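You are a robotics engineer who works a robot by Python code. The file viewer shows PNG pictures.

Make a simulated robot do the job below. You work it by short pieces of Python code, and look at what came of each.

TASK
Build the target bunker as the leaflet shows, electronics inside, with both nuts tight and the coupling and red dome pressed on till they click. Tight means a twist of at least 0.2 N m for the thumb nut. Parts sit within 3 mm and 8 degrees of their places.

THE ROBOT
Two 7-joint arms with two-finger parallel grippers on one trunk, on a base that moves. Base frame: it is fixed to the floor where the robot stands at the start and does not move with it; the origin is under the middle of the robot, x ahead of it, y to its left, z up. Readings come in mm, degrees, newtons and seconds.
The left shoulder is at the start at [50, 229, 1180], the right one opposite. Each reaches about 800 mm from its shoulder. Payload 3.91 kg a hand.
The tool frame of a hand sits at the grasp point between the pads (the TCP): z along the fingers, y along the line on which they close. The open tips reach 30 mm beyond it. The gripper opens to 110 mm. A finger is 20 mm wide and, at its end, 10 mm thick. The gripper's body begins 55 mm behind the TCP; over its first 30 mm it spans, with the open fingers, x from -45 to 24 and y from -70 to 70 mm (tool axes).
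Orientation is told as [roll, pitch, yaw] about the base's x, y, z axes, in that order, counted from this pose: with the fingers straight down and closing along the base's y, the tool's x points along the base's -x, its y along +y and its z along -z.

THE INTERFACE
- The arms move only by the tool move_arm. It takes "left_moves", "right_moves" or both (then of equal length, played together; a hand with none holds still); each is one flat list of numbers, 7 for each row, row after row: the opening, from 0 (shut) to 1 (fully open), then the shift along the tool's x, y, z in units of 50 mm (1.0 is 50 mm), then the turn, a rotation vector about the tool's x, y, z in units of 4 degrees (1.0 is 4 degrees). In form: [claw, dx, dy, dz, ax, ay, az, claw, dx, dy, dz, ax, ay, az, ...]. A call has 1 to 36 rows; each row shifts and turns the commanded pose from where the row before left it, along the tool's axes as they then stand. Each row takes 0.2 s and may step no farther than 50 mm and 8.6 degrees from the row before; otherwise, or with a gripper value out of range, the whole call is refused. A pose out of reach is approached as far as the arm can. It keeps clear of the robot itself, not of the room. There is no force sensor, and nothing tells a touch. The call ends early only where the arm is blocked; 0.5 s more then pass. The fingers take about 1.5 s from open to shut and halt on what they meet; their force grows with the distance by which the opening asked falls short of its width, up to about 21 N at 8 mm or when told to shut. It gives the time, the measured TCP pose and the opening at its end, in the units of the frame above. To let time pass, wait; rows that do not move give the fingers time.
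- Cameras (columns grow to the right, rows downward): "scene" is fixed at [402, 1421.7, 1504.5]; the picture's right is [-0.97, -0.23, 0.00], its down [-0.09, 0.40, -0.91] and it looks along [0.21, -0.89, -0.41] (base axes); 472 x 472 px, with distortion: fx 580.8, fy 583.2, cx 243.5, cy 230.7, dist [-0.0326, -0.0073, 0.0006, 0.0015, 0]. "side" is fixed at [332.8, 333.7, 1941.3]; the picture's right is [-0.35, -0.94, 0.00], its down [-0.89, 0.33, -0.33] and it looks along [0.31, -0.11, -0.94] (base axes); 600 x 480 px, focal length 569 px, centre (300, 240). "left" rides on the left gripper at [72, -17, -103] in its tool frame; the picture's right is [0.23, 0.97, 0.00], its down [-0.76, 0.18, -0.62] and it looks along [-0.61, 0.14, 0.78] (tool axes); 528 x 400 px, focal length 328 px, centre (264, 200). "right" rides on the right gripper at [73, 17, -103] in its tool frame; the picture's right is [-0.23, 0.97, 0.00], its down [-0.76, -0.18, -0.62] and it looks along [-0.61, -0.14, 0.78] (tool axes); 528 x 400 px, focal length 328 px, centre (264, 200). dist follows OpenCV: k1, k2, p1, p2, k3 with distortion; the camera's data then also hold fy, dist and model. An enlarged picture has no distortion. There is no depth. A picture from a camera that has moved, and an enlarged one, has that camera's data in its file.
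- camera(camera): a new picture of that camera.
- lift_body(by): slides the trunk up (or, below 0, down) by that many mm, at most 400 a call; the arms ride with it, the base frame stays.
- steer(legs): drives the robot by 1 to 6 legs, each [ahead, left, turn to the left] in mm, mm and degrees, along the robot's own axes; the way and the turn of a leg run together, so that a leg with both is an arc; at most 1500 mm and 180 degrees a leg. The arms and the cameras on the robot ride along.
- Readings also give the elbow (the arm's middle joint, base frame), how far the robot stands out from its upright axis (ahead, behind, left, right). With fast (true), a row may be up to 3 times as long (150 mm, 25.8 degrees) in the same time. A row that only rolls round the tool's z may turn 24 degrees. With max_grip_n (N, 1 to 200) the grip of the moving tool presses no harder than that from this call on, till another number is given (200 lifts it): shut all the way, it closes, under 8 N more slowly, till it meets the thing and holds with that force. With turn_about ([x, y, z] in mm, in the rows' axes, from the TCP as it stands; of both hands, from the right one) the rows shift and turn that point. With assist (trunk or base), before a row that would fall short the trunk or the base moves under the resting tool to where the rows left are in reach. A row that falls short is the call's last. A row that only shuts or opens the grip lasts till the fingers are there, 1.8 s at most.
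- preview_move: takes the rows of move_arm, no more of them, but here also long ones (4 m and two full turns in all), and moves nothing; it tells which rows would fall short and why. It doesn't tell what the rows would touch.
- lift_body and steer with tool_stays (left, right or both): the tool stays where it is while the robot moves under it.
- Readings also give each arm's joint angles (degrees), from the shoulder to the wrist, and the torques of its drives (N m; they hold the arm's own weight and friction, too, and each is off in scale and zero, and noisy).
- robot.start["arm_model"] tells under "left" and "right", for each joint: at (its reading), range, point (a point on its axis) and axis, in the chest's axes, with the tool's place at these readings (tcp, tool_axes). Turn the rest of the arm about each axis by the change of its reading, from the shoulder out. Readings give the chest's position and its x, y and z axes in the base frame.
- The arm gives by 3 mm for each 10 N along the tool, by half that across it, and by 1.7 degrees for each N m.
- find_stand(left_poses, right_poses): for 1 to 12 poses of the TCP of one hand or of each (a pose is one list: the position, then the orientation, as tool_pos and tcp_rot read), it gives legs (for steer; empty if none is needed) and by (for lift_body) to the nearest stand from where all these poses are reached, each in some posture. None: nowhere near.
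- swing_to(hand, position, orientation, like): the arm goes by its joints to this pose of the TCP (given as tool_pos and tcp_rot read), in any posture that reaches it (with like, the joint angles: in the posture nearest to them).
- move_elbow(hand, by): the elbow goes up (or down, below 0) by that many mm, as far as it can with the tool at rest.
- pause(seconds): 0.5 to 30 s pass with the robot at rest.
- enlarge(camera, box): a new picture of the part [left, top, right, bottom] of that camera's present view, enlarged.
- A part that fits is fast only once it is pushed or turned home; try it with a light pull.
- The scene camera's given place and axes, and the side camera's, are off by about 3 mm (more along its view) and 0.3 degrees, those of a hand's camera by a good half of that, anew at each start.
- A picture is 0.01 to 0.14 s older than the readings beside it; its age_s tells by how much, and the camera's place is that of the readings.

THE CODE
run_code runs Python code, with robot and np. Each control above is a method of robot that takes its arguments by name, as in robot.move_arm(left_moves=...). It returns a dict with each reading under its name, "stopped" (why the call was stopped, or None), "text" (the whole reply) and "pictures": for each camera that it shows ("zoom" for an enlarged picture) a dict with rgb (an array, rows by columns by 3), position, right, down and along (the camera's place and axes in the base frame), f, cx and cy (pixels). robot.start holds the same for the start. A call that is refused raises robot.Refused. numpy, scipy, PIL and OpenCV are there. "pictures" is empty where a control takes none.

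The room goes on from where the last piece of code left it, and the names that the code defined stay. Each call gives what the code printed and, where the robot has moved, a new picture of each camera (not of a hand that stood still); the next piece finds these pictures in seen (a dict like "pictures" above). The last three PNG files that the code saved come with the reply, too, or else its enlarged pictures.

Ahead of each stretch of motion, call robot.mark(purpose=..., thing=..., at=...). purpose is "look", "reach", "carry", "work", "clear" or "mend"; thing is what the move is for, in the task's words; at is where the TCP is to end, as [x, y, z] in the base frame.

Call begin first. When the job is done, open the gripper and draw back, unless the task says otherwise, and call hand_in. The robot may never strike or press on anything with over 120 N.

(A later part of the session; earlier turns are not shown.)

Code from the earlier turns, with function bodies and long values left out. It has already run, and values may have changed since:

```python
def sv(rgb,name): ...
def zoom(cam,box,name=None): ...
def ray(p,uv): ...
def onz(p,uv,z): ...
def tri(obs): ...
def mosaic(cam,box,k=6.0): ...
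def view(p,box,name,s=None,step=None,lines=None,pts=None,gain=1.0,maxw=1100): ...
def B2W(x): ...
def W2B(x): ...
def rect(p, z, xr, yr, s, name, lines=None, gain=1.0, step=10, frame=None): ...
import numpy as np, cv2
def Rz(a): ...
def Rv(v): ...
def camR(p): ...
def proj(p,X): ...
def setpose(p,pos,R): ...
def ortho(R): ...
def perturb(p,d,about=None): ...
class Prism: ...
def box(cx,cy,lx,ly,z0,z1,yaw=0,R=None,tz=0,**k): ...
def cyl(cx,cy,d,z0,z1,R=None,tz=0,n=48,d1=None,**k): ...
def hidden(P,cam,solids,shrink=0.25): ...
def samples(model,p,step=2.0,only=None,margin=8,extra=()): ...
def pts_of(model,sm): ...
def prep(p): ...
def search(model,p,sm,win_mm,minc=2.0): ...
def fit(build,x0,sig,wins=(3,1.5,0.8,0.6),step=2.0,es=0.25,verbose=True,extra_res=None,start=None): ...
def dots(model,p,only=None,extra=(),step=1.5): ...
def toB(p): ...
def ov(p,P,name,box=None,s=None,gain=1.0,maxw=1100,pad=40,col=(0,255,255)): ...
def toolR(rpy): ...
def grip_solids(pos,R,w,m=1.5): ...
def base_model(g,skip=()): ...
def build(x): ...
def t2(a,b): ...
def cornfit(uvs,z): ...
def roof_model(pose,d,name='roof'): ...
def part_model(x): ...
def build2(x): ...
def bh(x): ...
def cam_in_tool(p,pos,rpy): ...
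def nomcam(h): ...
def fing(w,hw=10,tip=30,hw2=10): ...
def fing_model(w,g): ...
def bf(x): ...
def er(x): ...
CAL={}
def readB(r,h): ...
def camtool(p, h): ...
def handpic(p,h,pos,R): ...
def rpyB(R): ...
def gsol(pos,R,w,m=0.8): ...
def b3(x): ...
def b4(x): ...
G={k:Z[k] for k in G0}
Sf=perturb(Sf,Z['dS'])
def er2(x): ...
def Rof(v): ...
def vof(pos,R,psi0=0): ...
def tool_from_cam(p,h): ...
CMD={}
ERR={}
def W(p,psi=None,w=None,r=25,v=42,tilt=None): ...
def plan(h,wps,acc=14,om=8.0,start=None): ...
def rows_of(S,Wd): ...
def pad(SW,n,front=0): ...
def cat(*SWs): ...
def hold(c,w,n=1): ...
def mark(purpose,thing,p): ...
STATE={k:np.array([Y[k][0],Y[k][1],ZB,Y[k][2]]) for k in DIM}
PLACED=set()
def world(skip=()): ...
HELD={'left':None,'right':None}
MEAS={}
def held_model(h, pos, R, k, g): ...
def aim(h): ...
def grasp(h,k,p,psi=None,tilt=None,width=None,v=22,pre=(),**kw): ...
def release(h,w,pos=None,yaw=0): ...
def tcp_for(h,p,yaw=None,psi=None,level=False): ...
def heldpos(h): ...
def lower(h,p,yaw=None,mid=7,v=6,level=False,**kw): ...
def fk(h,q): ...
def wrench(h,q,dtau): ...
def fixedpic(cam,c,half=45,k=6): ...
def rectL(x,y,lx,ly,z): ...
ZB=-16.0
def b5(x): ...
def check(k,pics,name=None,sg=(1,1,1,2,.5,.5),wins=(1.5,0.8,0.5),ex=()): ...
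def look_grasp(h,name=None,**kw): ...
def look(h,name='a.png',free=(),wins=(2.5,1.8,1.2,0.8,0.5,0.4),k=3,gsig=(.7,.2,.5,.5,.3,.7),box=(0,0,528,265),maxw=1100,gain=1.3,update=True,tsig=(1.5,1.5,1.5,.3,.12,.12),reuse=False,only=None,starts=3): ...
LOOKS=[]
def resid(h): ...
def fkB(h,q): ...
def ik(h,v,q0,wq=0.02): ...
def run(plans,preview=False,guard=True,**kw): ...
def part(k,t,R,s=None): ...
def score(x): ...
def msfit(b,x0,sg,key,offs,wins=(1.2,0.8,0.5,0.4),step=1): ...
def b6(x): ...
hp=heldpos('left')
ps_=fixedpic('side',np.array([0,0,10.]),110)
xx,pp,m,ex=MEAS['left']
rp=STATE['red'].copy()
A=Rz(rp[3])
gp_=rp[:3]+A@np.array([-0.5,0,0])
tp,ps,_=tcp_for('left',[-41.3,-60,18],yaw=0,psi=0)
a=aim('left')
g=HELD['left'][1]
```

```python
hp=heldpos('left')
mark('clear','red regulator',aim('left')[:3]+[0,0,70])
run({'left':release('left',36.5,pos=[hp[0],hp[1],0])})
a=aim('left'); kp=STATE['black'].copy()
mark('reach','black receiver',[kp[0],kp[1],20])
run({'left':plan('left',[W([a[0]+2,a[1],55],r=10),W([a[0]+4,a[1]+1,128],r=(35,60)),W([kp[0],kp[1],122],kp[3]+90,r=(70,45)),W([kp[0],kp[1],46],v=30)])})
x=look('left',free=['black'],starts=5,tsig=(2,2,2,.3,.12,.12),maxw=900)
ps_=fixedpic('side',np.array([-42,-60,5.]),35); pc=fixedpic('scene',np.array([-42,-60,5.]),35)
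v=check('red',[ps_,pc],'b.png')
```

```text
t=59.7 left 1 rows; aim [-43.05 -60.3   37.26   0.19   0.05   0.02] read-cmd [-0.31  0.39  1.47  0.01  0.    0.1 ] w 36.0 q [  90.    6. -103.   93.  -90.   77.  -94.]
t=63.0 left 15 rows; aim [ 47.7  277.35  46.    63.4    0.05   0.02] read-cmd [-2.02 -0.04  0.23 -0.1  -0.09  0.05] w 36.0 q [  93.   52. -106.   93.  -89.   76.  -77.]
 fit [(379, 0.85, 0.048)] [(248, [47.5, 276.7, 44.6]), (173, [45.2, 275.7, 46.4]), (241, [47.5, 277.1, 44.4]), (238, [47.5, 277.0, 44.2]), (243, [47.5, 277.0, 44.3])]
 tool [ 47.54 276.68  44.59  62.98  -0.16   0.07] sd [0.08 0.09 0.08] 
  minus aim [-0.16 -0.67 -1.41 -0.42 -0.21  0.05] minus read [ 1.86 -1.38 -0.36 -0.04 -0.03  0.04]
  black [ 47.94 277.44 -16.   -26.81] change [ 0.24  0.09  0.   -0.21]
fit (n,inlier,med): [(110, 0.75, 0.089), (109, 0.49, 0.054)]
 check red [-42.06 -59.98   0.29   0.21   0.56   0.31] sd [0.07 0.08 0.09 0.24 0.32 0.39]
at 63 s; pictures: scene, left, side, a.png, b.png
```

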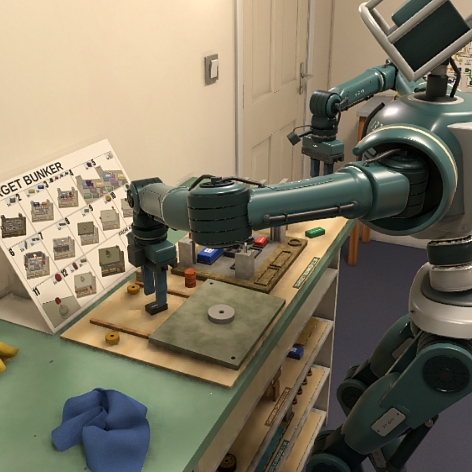

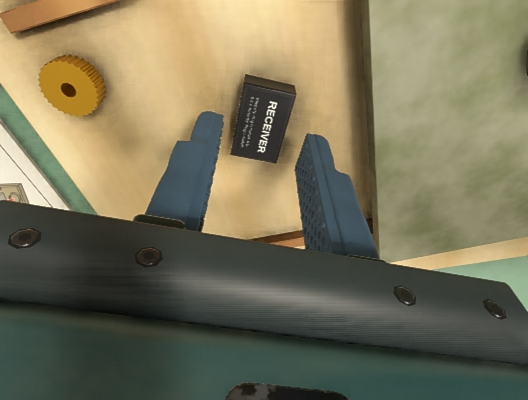

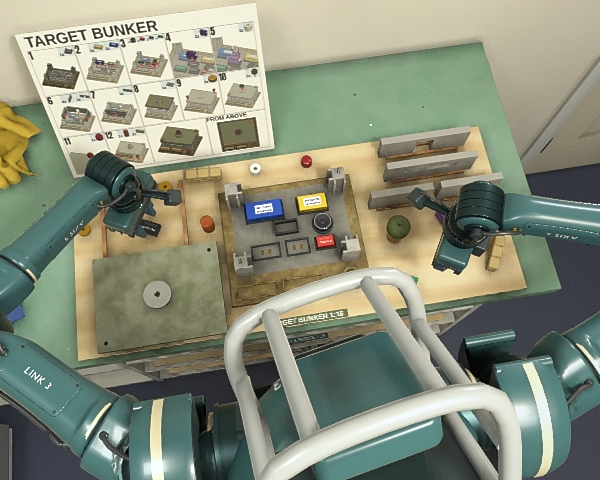

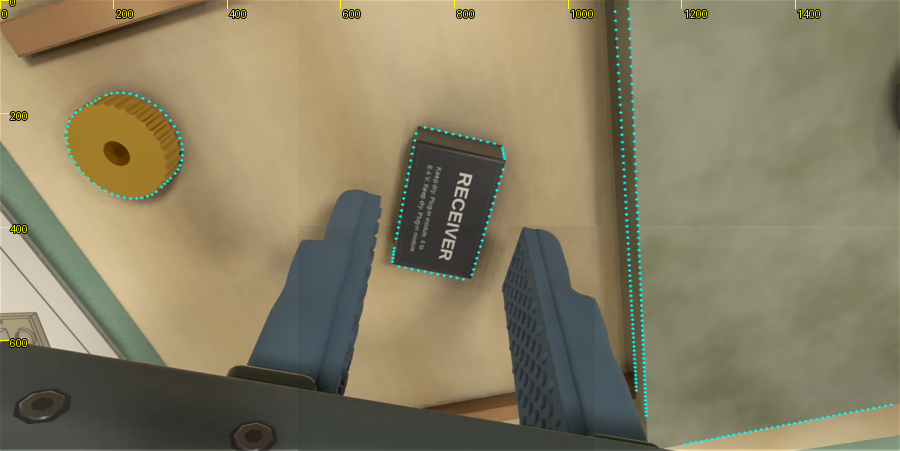

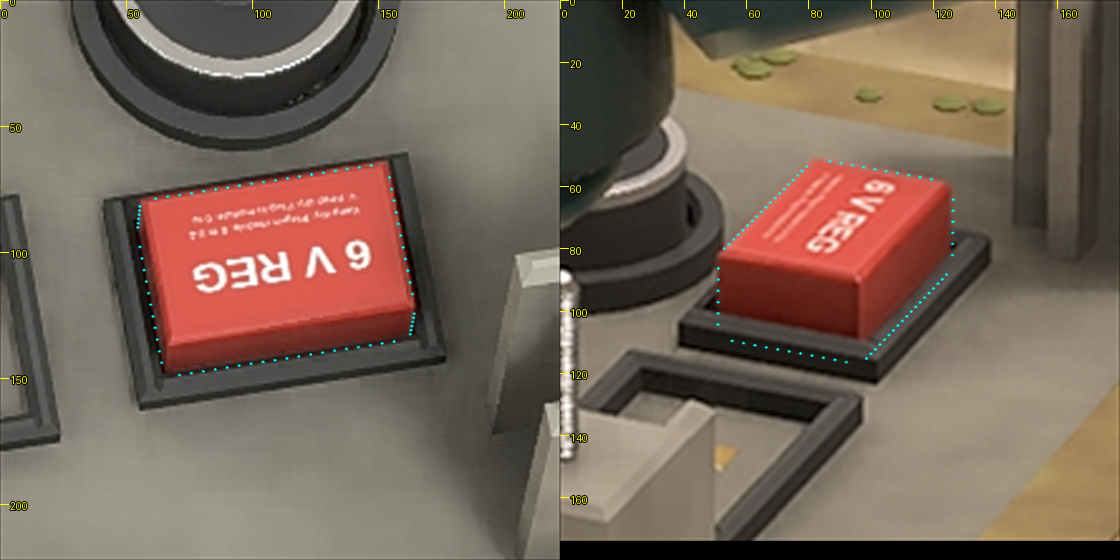

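```python
kp=STATE['black'].copy()
grasp('left','black',[kp[0],kp[1],ZB+6+30],kp[3]+90,width=25,v=18)
x=look('left',None,gsig=(1.5,.3,.5,.5,.2,.3))
tp,ps,_=tcp_for('left',[-42,-6,14],yaw=0,psi=90); print(tp,ps)
mark('carry','black receiver',tp-[0,0,14])
a=aim('left')
run({'left':plan('left',[W([a[0],a[1],128],r=(50,60)),W([tp[0]+.7,tp[1],128],ps,r=(55,40)),W(tp+[.7,0,0],v=30)])})
x=look('left',starts=5,gsig=(.5,.2,.3,.5,.2,.4))
```

```text
t=64.6 left 6 rows; aim [ 47.94 277.44  20.    63.19  -0.16   0.07] read-cmd [-0.42 -0.62  0.62  0.09 -0.09 -0.18] w 24.2 q [  90.   52. -106.   92.  -90.   74.  -76.]
 gripped black w 24.2 g [  0.11   0.   -36.   -90.     0.01  -0.17]
 fit [(280, 0.84, 0.081)] [(146, [48.7, 276.9, 20.0]), (146, [48.7, 276.9, 20.0]), (145, [48.7, 276.9, 19.9])]
 tool [ 48.72 276.88  19.97  63.47  -0.15   0.04] sd [0.11 0.07 0.16] 
  minus aim [ 0.78 -0.57 -0.03  0.28  0.01 -0.03] minus read [ 1.27 -1.64 -0.71  0.04 -0.02  0.07]
 held black [  0.78   0.22 -36.91 -89.88  -0.    -0.02] sd [0.17 0.09 0.3 ] change [ 0.68  0.22 -0.91  0.12 -0.01  0.15]
 part at [ 48.84 277.58 -16.95 -26.41  -0.13   0.02]
[-41.75  -6.69  50.91] 89.88296724791309
t=67.9 left 14 rows; aim [-41.05  -6.69  50.91  89.88  -0.15   0.04] read-cmd [-0.01 -1.28  0.47 -0.02 -0.1  -0.1 ] w 24.0 q [  95.   16. -105.  101.  -88.   75.   -6.]
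 fit [(1052, 0.78, 0.081)] [(510, [-40.5, -7.0, 50.9]), (324, [-41.6, -7.3, 52.9]), (509, [-40.5, -7.0, 50.9]), (300, [-42.1, -7.3, 53.1]), (313, [-41.4, -7.3, 53.0])]
 tool [-40.48  -7.02  50.87  89.63   0.02  -0.16] sd [0.04 0.04 0.04] 
  minus aim [ 0.58 -0.33 -0.04 -0.25  0.16 -0.2 ] minus read [ 2.11 -1.62 -0.78 -0.02  0.1  -0.11]
 held black [  0.97   0.26 -36.5  -89.83  -0.07  -0.14] sd [0.13 0.08 0.22] change [ 0.19  0.04  0.41  0.06 -0.06 -0.12]
 part at [-40.63  -6.04  14.37  -0.19   0.16  -0.23]
at 68 s; pictures: scene, left, side, a.png
```

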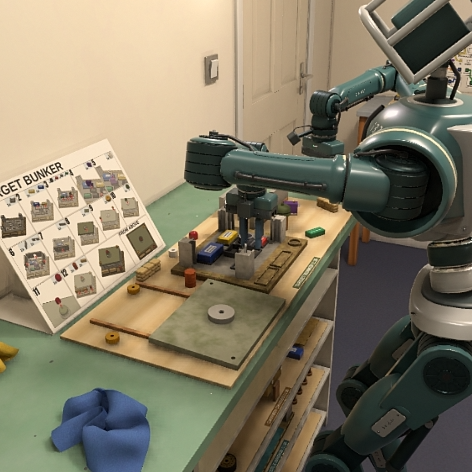

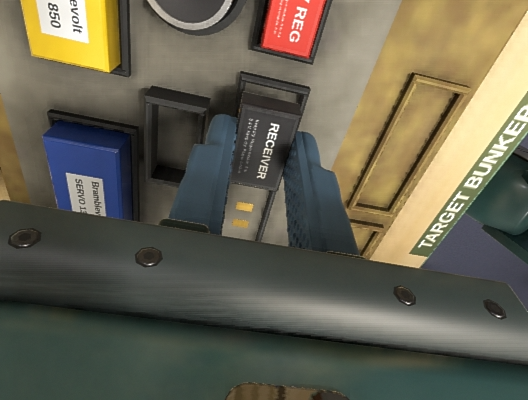

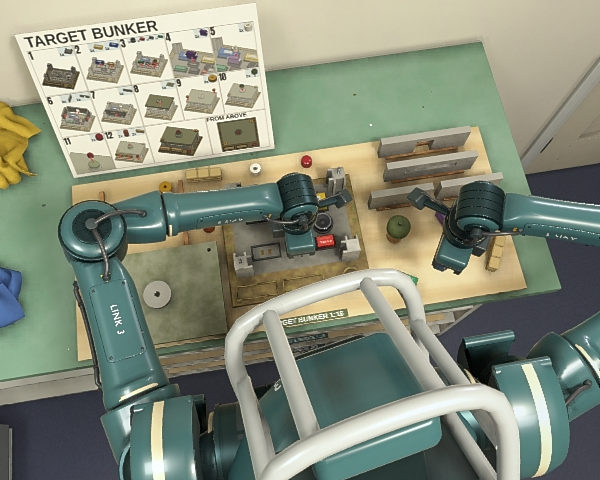

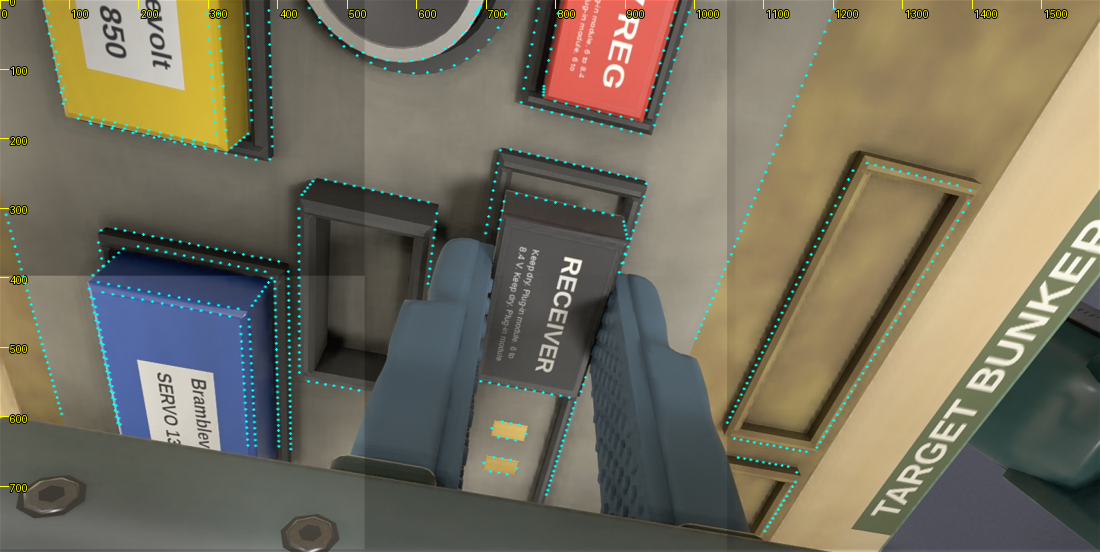

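```python
lower('left',[-42,-6,-0.5],yaw=0,mid=8)
x=look('left',wins=(1.8,1.2,0.8,0.5,0.4),maxw=900,gsig=(.3,.2,.2,.5,.2,.3))
def regress():
    A=[];b=[]
    for h,v,rd,c,info in LOOKS:
        if info[0][1]<0.6 or np.abs(v-rd)[:3].max()>4: continue
        ps=np.radians(v[3]); cs,sn=np.cos(ps),np.sin(ps); i=3 if h=='right' else 5
        r1=np.zeros(7);r2=np.zeros(7); r1[0]=1;r2[1]=1; r1[2]=-v[1]*np.pi/180; r2[2]=v[0]*np.pi/180
        r1[i:i+2]=[cs,-sn]; r2[i:i+2]=[sn,cs]; A+=[r1,r2]; b+=list((v-rd)[:2])
    A=np.array(A);b=np.array(b); Hh=A.T@A/0.25+np.diag([.1,.1,50,.2,3,.2,3]); s=np.linalg.solve(Hh,A.T@b/0.25)
    print('b,theta,cR,cL',s,'sd',np.sqrt(np.diag(np.linalg.inv(Hh))),'rms',np.std(b-A@s),len(b)//2); return s
for h,v,rd,c,info in LOOKS: print(h,np.round(v[:4]),'v-rd',(v-rd),'v-cmd',(v-c)[:3])
s=regress()
```

```text
t=68.9 left 4 rows; aim [-41.85  -6.98  36.    89.83   0.02  -0.16] read-cmd [ 0.4  -1.1   1.44  0.29 -0.    0.1 ] w 24.0 q [  94.   15. -106.  101.  -90.   74.   -5.]
 fit [(911, 0.73, 0.095)] [(398, [-42.2, -6.6, 37.2]), (301, [-43.5, -7.0, 38.7]), (403, [-42.3, -6.5, 37.0])]
 tool [-42.33  -6.54  36.96  90.13  -0.06  -0.09] sd [0.04 0.04 0.04] 
  minus aim [-0.48  0.44  0.96  0.31 -0.08  0.08] minus read [ 1.49 -0.51 -0.95 -0.04 -0.04 -0.11]
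 held black [  0.47   0.21 -36.61 -89.84  -0.04  -0.21] sd [0.1  0.07 0.16] change [-0.49 -0.05 -0.11 -0.01  0.03 -0.07]
 part at [-42.48  -6.11   0.35   0.29   0.15  -0.13]
right [ 43.  49.  50. -90.] v-rd [ 1.6   1.36 -0.41 -0.01 -0.02  0.04] v-cmd [ 2.24  1.69 -0.24]
right [ 41.  49.  38. -90.] v-rd [ 1.69  1.62 -1.15  0.    0.02  0.02] v-cmd [1.72 1.19 0.16]
left [134. 344.  67.  90.] v-rd [  2.91  -1.84 -12.53  -0.17  -0.02   0.01] v-cmd [-0.04 -2.42 19.11]
left [137. 345.  46.  90.] v-rd [ 2.71 -1.12 -0.78  0.27 -0.06  0.09] v-cmd [ 2.4  -1.09 -0.15]
left [134. 284.  44.  90.] v-rd [ 1.95 -1.26 -0.55  0.14 -0.19  0.01] v-cmd [ 1.33 -1.46 -0.49]
left [135. 282.  21.  90.] v-rd [ 2.19 -1.85 -0.6   0.03 -0.08 -0.04] v-cmd [ 2.19 -0.96  0.1 ]
left [ -4. -62.  53.  -0.] v-rd [0.62 0.   0.22 0.02 0.1  0.21] v-cmd [-0.3  -0.69 -0.05]
left [ -1. -62.  37.  -0.] v-rd [-0.35 -0.31 -0.47  0.03 -0.03  0.01] v-cmd [ 0.12 -0.13  0.76]
left [ 33. 341.  45.  71.] v-rd [ 1.44 -0.55 -1.51 -0.08 -0.15 -0.12] v-cmd [ 1.25 -0.26 -0.41]
left [ 32. 341.  20.  71.] v-rd [ 1.47  0.19 -1.96 -0.08 -0.03 -0.02] v-cmd [ 1.2  -0.82 -0.41]
left [-42. -57.  55.   0.] v-rd [ 0.63 -0.02 -0.09 -0.07  0.06  0.07] v-cmd [ 0.19 -0.2   0.27]
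left [-43. -60.  37.   0.] v-rd [ 0.55 -0.98 -0.74 -0.05  0.07  0.  ] v-cmd [ 0.36 -0.28  1.33]
left [ 48. 277.  45.  63.] v-rd [ 1.86 -1.38 -0.36 -0.04 -0.03  0.04] v-cmd [ 0.2  -0.95 -0.08]
left [ 49. 277.  20.  63.] v-rd [ 1.27 -1.64 -0.71  0.04 -0.02  0.07] v-cmd [ 0.98 -1.52 -0.11]
left [-40.  -7.  51.  90.] v-rd [ 2.11 -1.62 -0.78 -0.02  0.1  -0.11] v-cmd [ 1.56 -1.85 -0.16]
left [-42.  -7.  37.  90.] v-rd [ 1.49 -0.51 -0.95 -0.04 -0.04 -0.11] v-cmd [ 1.07 -1.41  0.8 ]
b,theta,cR,cL [ 1.49  0.   -0.06 -1.5   0.07 -1.05 -0.27] sd [0.24 0.25 0.05 0.43 0.34 0.26 0.23] rms 0.4392018364099145 15
at 69 s; pictures: scene, left, side, a.png
```

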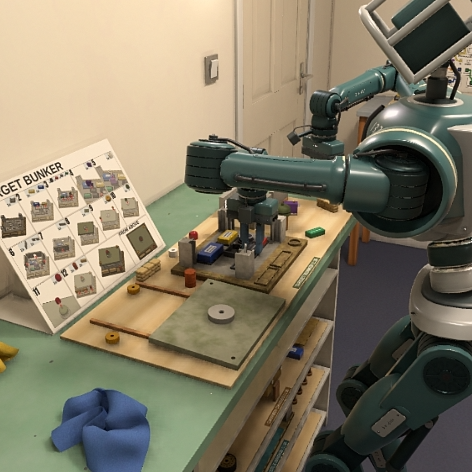

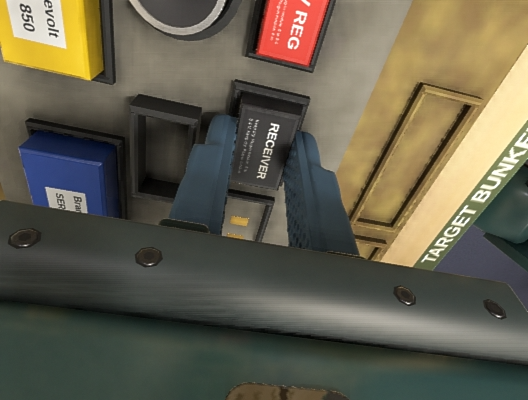

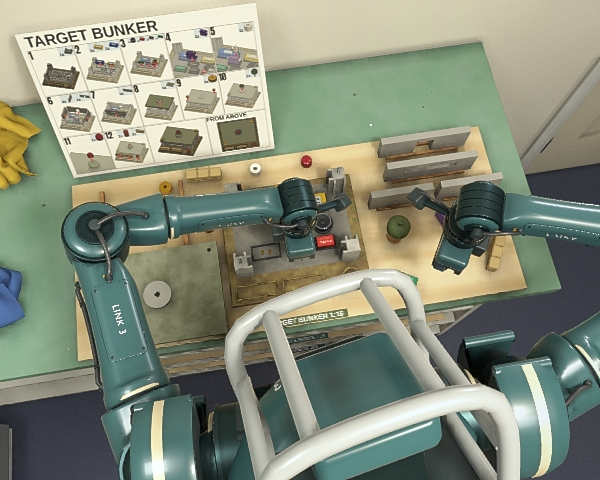

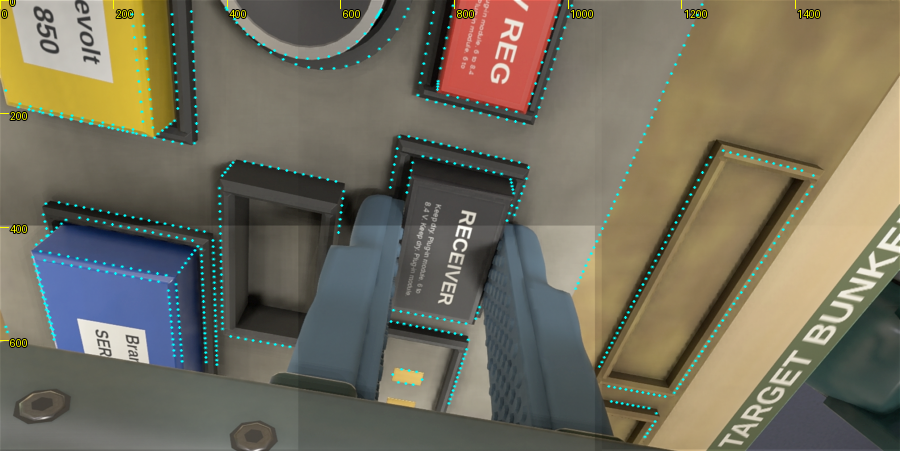

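```python
hp=heldpos('left')
mark('clear','black receiver',aim('left')[:3]+[0,0,70])
run({'left':release('left',31,pos=[hp[0],hp[1],0])})
CAL['right']=(CAL['right'][0]+[1.3,0.2,0],CAL['right'][1]); CAL['left']=(CAL['left'][0]+[1.15,-0.22,0],CAL['left'][1])
ERR['left'][:3]=[0.9,-0.3,0]; ERR['right'][:3]=[1.5,-0.1,-0.1]; RB={h:np.array([1.5,0,-0.6]) for h in CMD}; OLDLOOKS=LOOKS; LOOKS=[]
def gsol(pos,R,w,m=0.8):
    out=[]
    def bx(x0,x1,y0,y1,z0,z1): return Prism([(x0,y0),(x1,y0),(x1,y1),(x0,y1)],z0,z1,pos,R)
    for s in (1,-1):
        a,b=sorted((s*(w/2+0.1),s*(w/2+9+m))); out.append(bx(-9-m,11+m,a,b,-60,30+m))
        a,b=sorted((s*(w/2+0.1),s*(w/2+14+m))); out.append(bx(-9-m,11.5+m,a,b,-60,3+m))
    out.append(bx(-45,24.2+m*0.5,-80,80,-100,-55+m*0.5))
    return out
STATE['blue']=np.array([40.9,47.8,0,0.1]); STATE['red']=np.array([-42.05,-60,0,0.2])
a=aim('left'); gp=STATE['green'].copy()
PL=plan('left',[W([a[0],a[1],128],r=(45,60)),W([115,235,128],90,w=34)])
PR=plan('right',[W([gp[0],gp[1],95],gp[3]-90,r=30),W([gp[0],gp[1],46],v=25)])
PR=pad(PR,len(PL[1]),front=max(0,len(PL[1])-len(PR[1])))
mark('reach','green controller',[gp[0],gp[1],20])
run({'left':PL,'right':PR})
x=look('right',free=['green'],starts=5,maxw=900)
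```

```text
t=69.4 left 1 rows; aim [-42.33  -6.54  36.96  90.13  -0.06  -0.09] read-cmd [ 0.52 -0.16  1.34  0.29  0.1   0.  ] w 30.6 q [  94.   15. -106.  101.  -90.   74.   -5.]
t=72.3 left 12 rows; aim [115.   235.   128.    90.    -0.06  -0.09] read-cmd [-1.17 -0.5   1.1   0.32  0.    0.  ] w 34.0 q [ 100.   39. -102.   76.  -81.   86.  -54.]
t=72.3 right 12 rows; aim [-137.5  -198.2    46.   -121.76   -0.09   -0.07] read-cmd [ 0.75 -1.02 -0.4   0.22  0.1   0.17] w 35.4 q [ 105.   52. -121.  137.  -98.   70.   25.]
 fit [(145, 0.97, 0.038)] [(124, [-137.6, -197.8, 46.2]), (124, [-137.5, -198.1, 46.4]), (124, [-137.6, -197.8, 46.2]), (125, [-137.5, -198.1, 46.4]), (125, [-137.5, -198.1, 46.4])]
 tool [-137.53 -198.12   46.38 -121.51    0.07    0.17] sd [0.09 0.24 0.24] 
  minus aim [-0.03  0.08  0.38  0.25  0.15  0.24] minus read [-0.96  1.42  0.5  -0.02 -0.04  0.05]
  green [-137.95 -198.14  -16.    -31.89] change [-0.45  0.06  0.   -0.13]
at 72 s; pictures: scene, right, left, side, a.png
```

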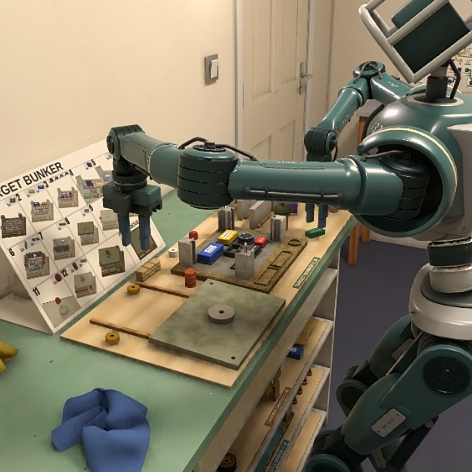

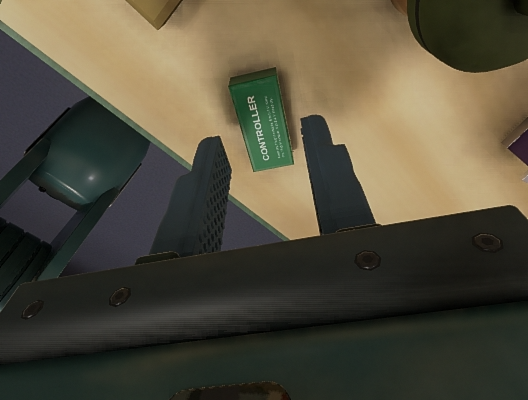

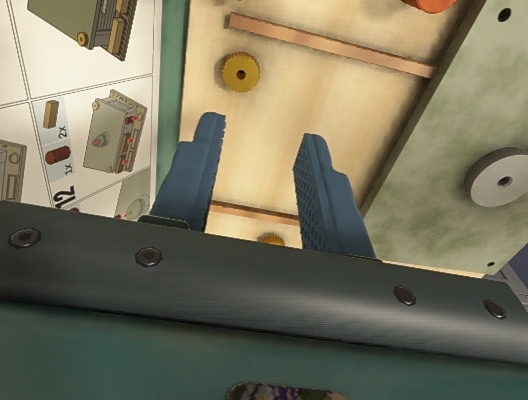

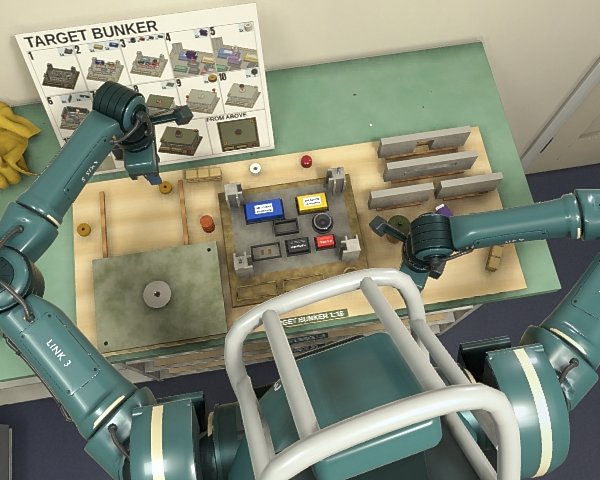

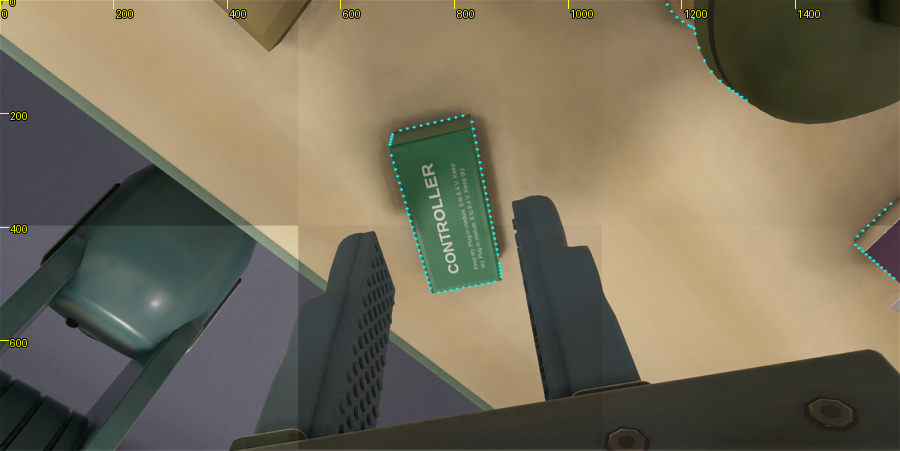

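```python
gp=STATE['green'].copy()
grasp('right','green',[gp[0],gp[1],ZB+6+30],gp[3]-90,width=23,v=18)
x=look('right',None,gsig=(1.5,.3,.5,.5,.2,.3))
tp,ps,_=tcp_for('right',[-42,56,14],yaw=0,psi=-90); print(tp,ps)
mark('carry','green controller',tp-[0,0,14])
a=aim('right')
run({'right':plan('right',[W([a[0],a[1],125],r=(40,45)),W([tp[0],tp[1],125],ps,r=(55,40)),W(tp,v=30)])})
x=look('right',starts=5,gsig=(.5,.2,.3,.5,.2,.4))
```

```text
t=74.0 right 6 rows; aim [-137.95 -198.14   20.   -121.89    0.07    0.17] read-cmd [ 0.98 -0.53 -0.92  0.19  0.11  0.17] w 22.0 q [ 101.   51. -123.  135. -103.   68.   26.]
 gripped green w 22.0 g [ -0.02   0.   -36.    90.     0.18   0.03]
 fit [(83, 0.99, 0.031)] [(70, [-137.3, -198.5, 19.1]), (70, [-137.3, -198.5, 19.1]), (70, [-137.3, -198.5, 19.1])]
 tool [-137.25 -198.53   19.14 -121.84    0.12    0.15] sd [0.21 0.71 1.17] 
  minus aim [ 0.7  -0.39 -0.86  0.04  0.05 -0.02] minus read [-0.7   0.45  0.37 -0.   -0.01  0.02]
 held green [  0.51  -0.17 -35.84  89.82   0.19   0.02] sd [0.14 0.07 0.25] change [ 0.53 -0.17  0.16 -0.18  0.01 -0.01]
 part at [-137.77 -198.79  -16.7   -32.03    0.04   -0.02]
[-41.73  56.44  49.84] -89.81504549452387
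t=77.2 right 14 rows; aim [-41.73  56.44  49.84 -89.82   0.12   0.15] read-cmd [-0.91  0.22  0.48 -0.03  0.    0.1 ] w 21.8 q [  98.    1. -109.   90.  -82.   72.   -3.]
 fit [(1219, 0.81, 0.076)] [(619, [-42.7, 57.1, 50.4]), (617, [-42.7, 57.1, 50.4]), (582, [-42.7, 57.1, 50.2]), (617, [-42.7, 57.1, 50.4]), (618, [-42.7, 57.1, 50.4])]
 tool [-42.67  57.1   50.35 -90.07  -0.02   0.24] sd [0.03 0.03 0.04] 
  minus aim [-0.94  0.66  0.51 -0.25 -0.13  0.09] minus read [ 0.39  0.31  1.19 -0.   -0.    0.22]
 held green [  0.28  -0.11 -35.54  89.81   0.21  -0.25] sd [0.12 0.06 0.21] change [-0.23  0.06  0.3  -0.    0.02 -0.27]
 part at [-42.93  56.81  14.81  -0.25  -0.26   0.03]
at 77 s; pictures: scene, right, side, a.png
```

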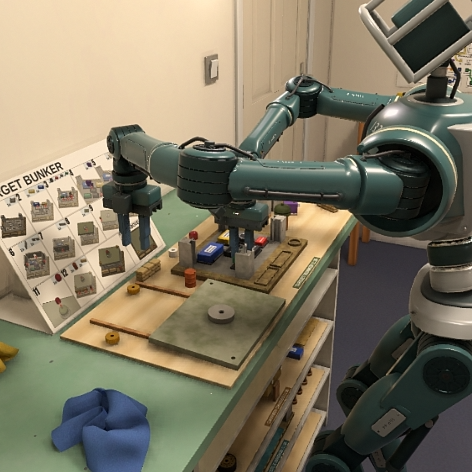

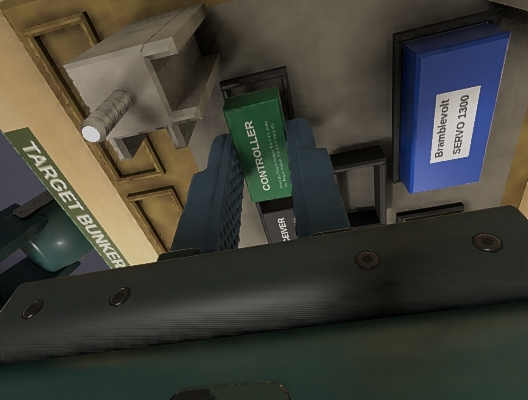

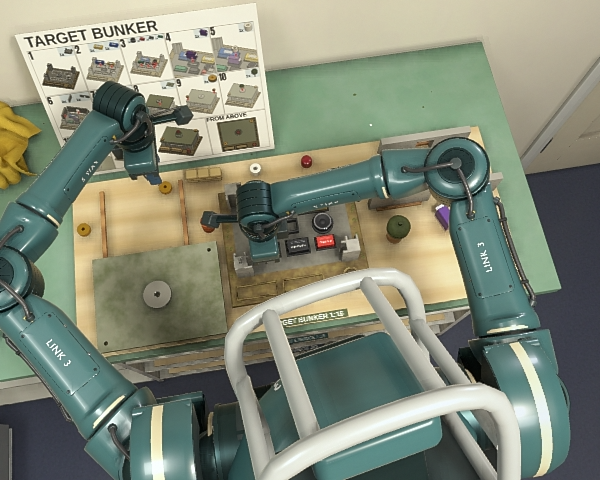

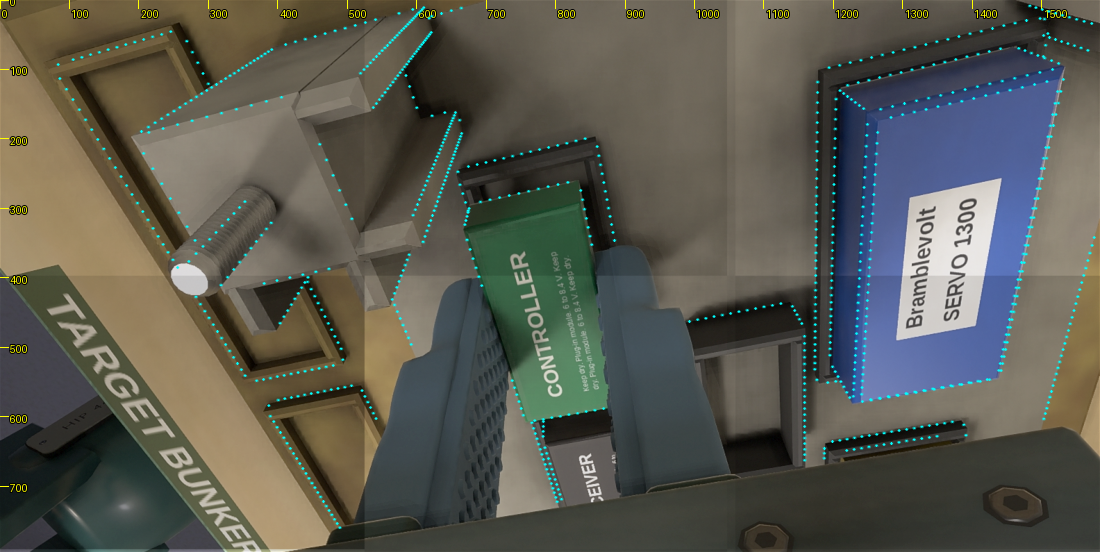

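```python
G['stud']=np.array([74,104.]); G['stud_d']=5.8; G['post']=np.array([74.03,104.03,23.85])
KEEP={}
x=look('right','a.png',reuse=True,starts=6,gsig=(.5,.2,.3,.5,.2,.4),only=lambda k:k not in('plate','studA','studB') and k[:6]!='rim_sb' and k[:4] not in('blue','yel','yel_'),maxw=1580); resid('right')
KEEP['green_hover']=MEAS['right']
pp=MEAS['right'][1]
for zz in (80,81,82,83,84): print(zz,onz(pp,(273,402),zz))
```

```text
fit [(659, 0.87, 0.041)] [(450, [-42.9, 56.9, 49.8]), (450, [-42.9, 56.9, 49.8]), (449, [-42.9, 56.9, 49.8]), (451, [-42.9, 56.9, 49.8]), (449, [-42.9, 56.9, 49.8]), (452, [-42.9, 56.9, 49.8])]
 tool [-42.91  56.93  49.79 -90.12   0.    -0.03] sd [0.04 0.03 0.08] 
  minus aim [-0.23 -0.17 -0.56 -0.06  0.02 -0.27] minus read [ 0.16  0.14  0.63 -0.06  0.01 -0.05]
 held green [  0.22  -0.08 -35.4   89.83   0.23  -0.33] sd [0.12 0.06 0.2 ] change [-0.06  0.03  0.14  0.02  0.02 -0.08]
 part at [-42.97  56.71  14.38  -0.29  -0.33  -0.26]
rim_blue 85 74 [-0.03  0.    0.02]; rim_yel 28 27 [-0.31  0.01  0.06]; rim_green 39 22 [-0.03  0.02  0.03]; rim_black 22 22 [0.   0.02 0.03]; rim_servo 50 24 [-0.05  0.01  0.05]; floor 53 53 [-0.01  0.    0.02]; post11.a-1 12 12 [0.15 0.15 0.16]; post11.b-1 13 7 [0.04 0.1  0.11]; post-11.c 101 101 [-0.12 -0.07  0.04]; post-11.a1 78 78 [-0.04  0.11  0.15]; post-11.b1 13 13 [0.12 0.12 0.13]; post-11.a-1 78 72 [-0.05  0.03  0.11]; post-11.b-1 12 12 [0.01 0.02 0.05]; black 20 16 [-0.35  0.35  0.41]; green 55 55 [-0.04 -0.02  0.02]; 80 [-75.58 103.2   80.  ]
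81 [-74.9  103.56  81.  ]
82 [-74.22 103.93  82.  ]
83 [-73.53 104.29  83.  ]
84 [-72.85 104.66  84.  ]
at 77 s; pictures: a.png
```

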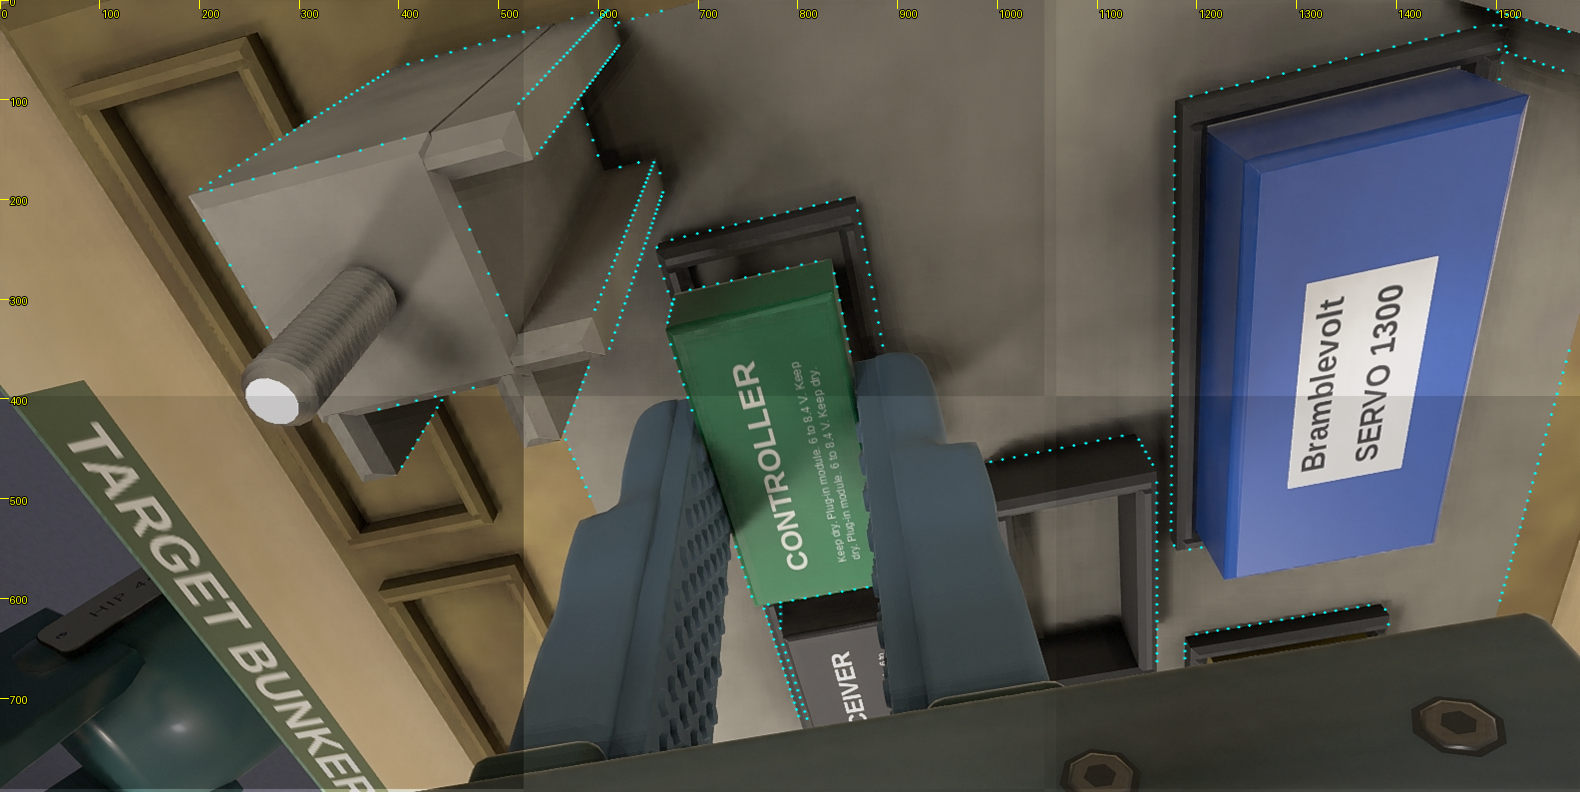

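```python
EXC={'plate','studA','studB','rim_sb1','rim_sb2'}
def good(k):
    b=k.split('_')[0]
    return k not in EXC and not (b in PLACED and b in ('blue','yel','green','black','red','spk'))
_look=look
def look(h,name='a.png',**kw):
    kw.setdefault('only',good); return _look(h,name,**kw)
lower('right',[-42,56,-0.6],yaw=0,mid=8)
x=look('right',wins=(1.8,1.2,0.8,0.5,0.4),maxw=900,gsig=(.3,.2,.2,.5,.2,.3))
```

```text
t=78.2 right 4 rows; aim [-41.94  56.22  34.8  -89.83   0.    -0.03] read-cmd [ 0.09 -0.32  1.57  0.27  0.    0.  ] w 21.8 q [  96.    1. -110.   89.  -83.   71.   -4.]
 fit [(584, 0.86, 0.044)] [(379, [-41.6, 56.0, 37.1]), (379, [-41.6, 56.0, 37.1]), (380, [-41.6, 56.0, 37.1])]
 tool [-41.64  56.04  37.13 -89.58  -0.02  -0.01] sd [0.04 0.02 0.07] 
  minus aim [ 0.31 -0.17  2.33  0.25 -0.02  0.02] minus read [-0.87 -0.08  0.25 -0.13  0.01  0.  ]
 held green [  0.17  -0.11 -35.41  89.93   0.24  -0.32] sd [0.12 0.06 0.16] change [-0.05 -0.04 -0.01  0.09  0.01  0.01]
 part at [-41.74  55.86   1.72   0.35  -0.34  -0.25]
at 78 s; pictures: scene, right, side, a.png
```

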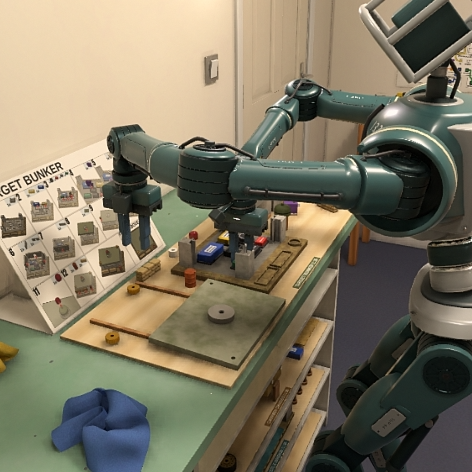

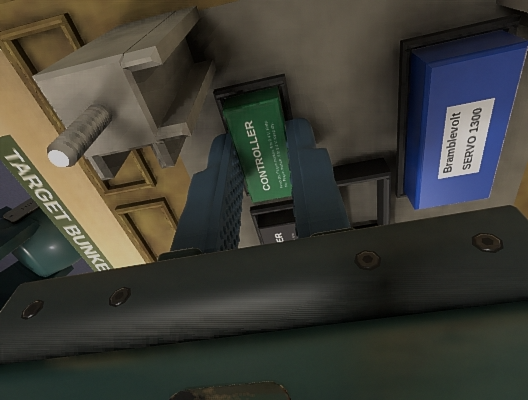

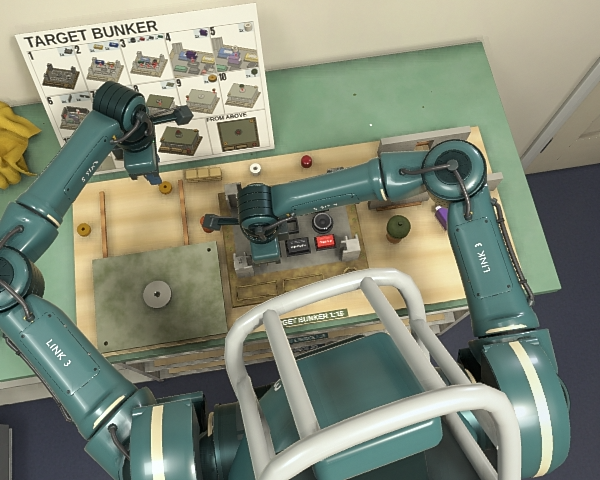

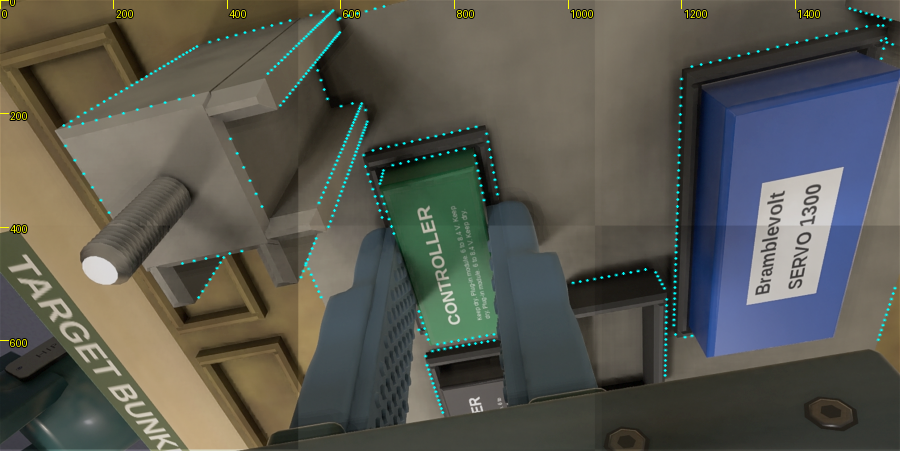

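```python
hp=heldpos('right')
mark('clear','green controller',aim('right')[:3]+[0,0,70])
run({'right':release('right',31,pos=[hp[0],hp[1],0])})
ERR['right'][2]-=2.3
a=aim('right'); vp=STATE['servo'].copy()
mark('reach','servo',[vp[0],vp[1],38])
run({'right':plan('right',[W([a[0],a[1],125],r=(45,55)),W([vp[0],vp[1],125],vp[3]-90,r=(50,35)),W([vp[0],vp[1],68],v=28)])})
x=look('right',free=['servo'],starts=5,maxw=1300)
ps_=fixedpic('side',np.array([-42,25,5.]),70); pc=fixedpic('scene',np.array([-42,25,5.]),70)
v=check('green',[ps_,pc],'b.png'); v2=check('black',[ps_,pc])
```

```text
t=78.8 right 1 rows; aim [-41.64  56.04  37.13 -89.58  -0.02  -0.01] read-cmd [ 0.28  0.33  2.07  0.27  0.   -0.1 ] w 30.6 q [  96.    1. -110.   89.  -83.   71.   -4.]
t=82.2 right 15 rows; aim [ -31.09 -303.83   68.   -159.82   -0.02   -0.01] read-cmd [ 0.33 -1.01 -1.2   0.02  0.2  -0.25] w 31.1 q [ 111.   63. -123.  114.  -87.   73.   29.]
 fit [(579, 0.91, 0.047)] [(428, [-30.9, -304.6, 68.2]), (428, [-30.9, -304.6, 68.2]), (429, [-30.9, -304.6, 68.2]), (428, [-30.9, -304.6, 68.2]), (428, [-30.9, -304.6, 68.2])]
 tool [ -30.91 -304.65   68.21 -160.01    0.11   -0.24] sd [0.03 0.05 0.12] 
  minus aim [ 0.18 -0.81  0.21 -0.18  0.14 -0.24] minus read [-0.28 -0.08  0.57 -0.07 -0.04 -0.04]
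  servo [ -31.18 -303.71  -16.    -69.86] change [-0.08  0.12  0.   -0.04]
fit (n,inlier,med): [(152, 0.99, 0.101), (28, 0.64, 0.061)]
 check green [-42.64  56.43   1.52  -0.02   0.2    0.93] sd [0.09 0.09 0.17 0.19 0.41 0.42]
fit (n,inlier,med): [(136, 0.9, 0.108), (85, 0.49, 0.304)]
 check black [-42.24  -6.39  -0.09   0.31  -0.98  -0.5 ] sd [0.06 0.05 0.09 0.17 0.28 0.36]
at 82 s; pictures: scene, right, side, a.png, b.png
```

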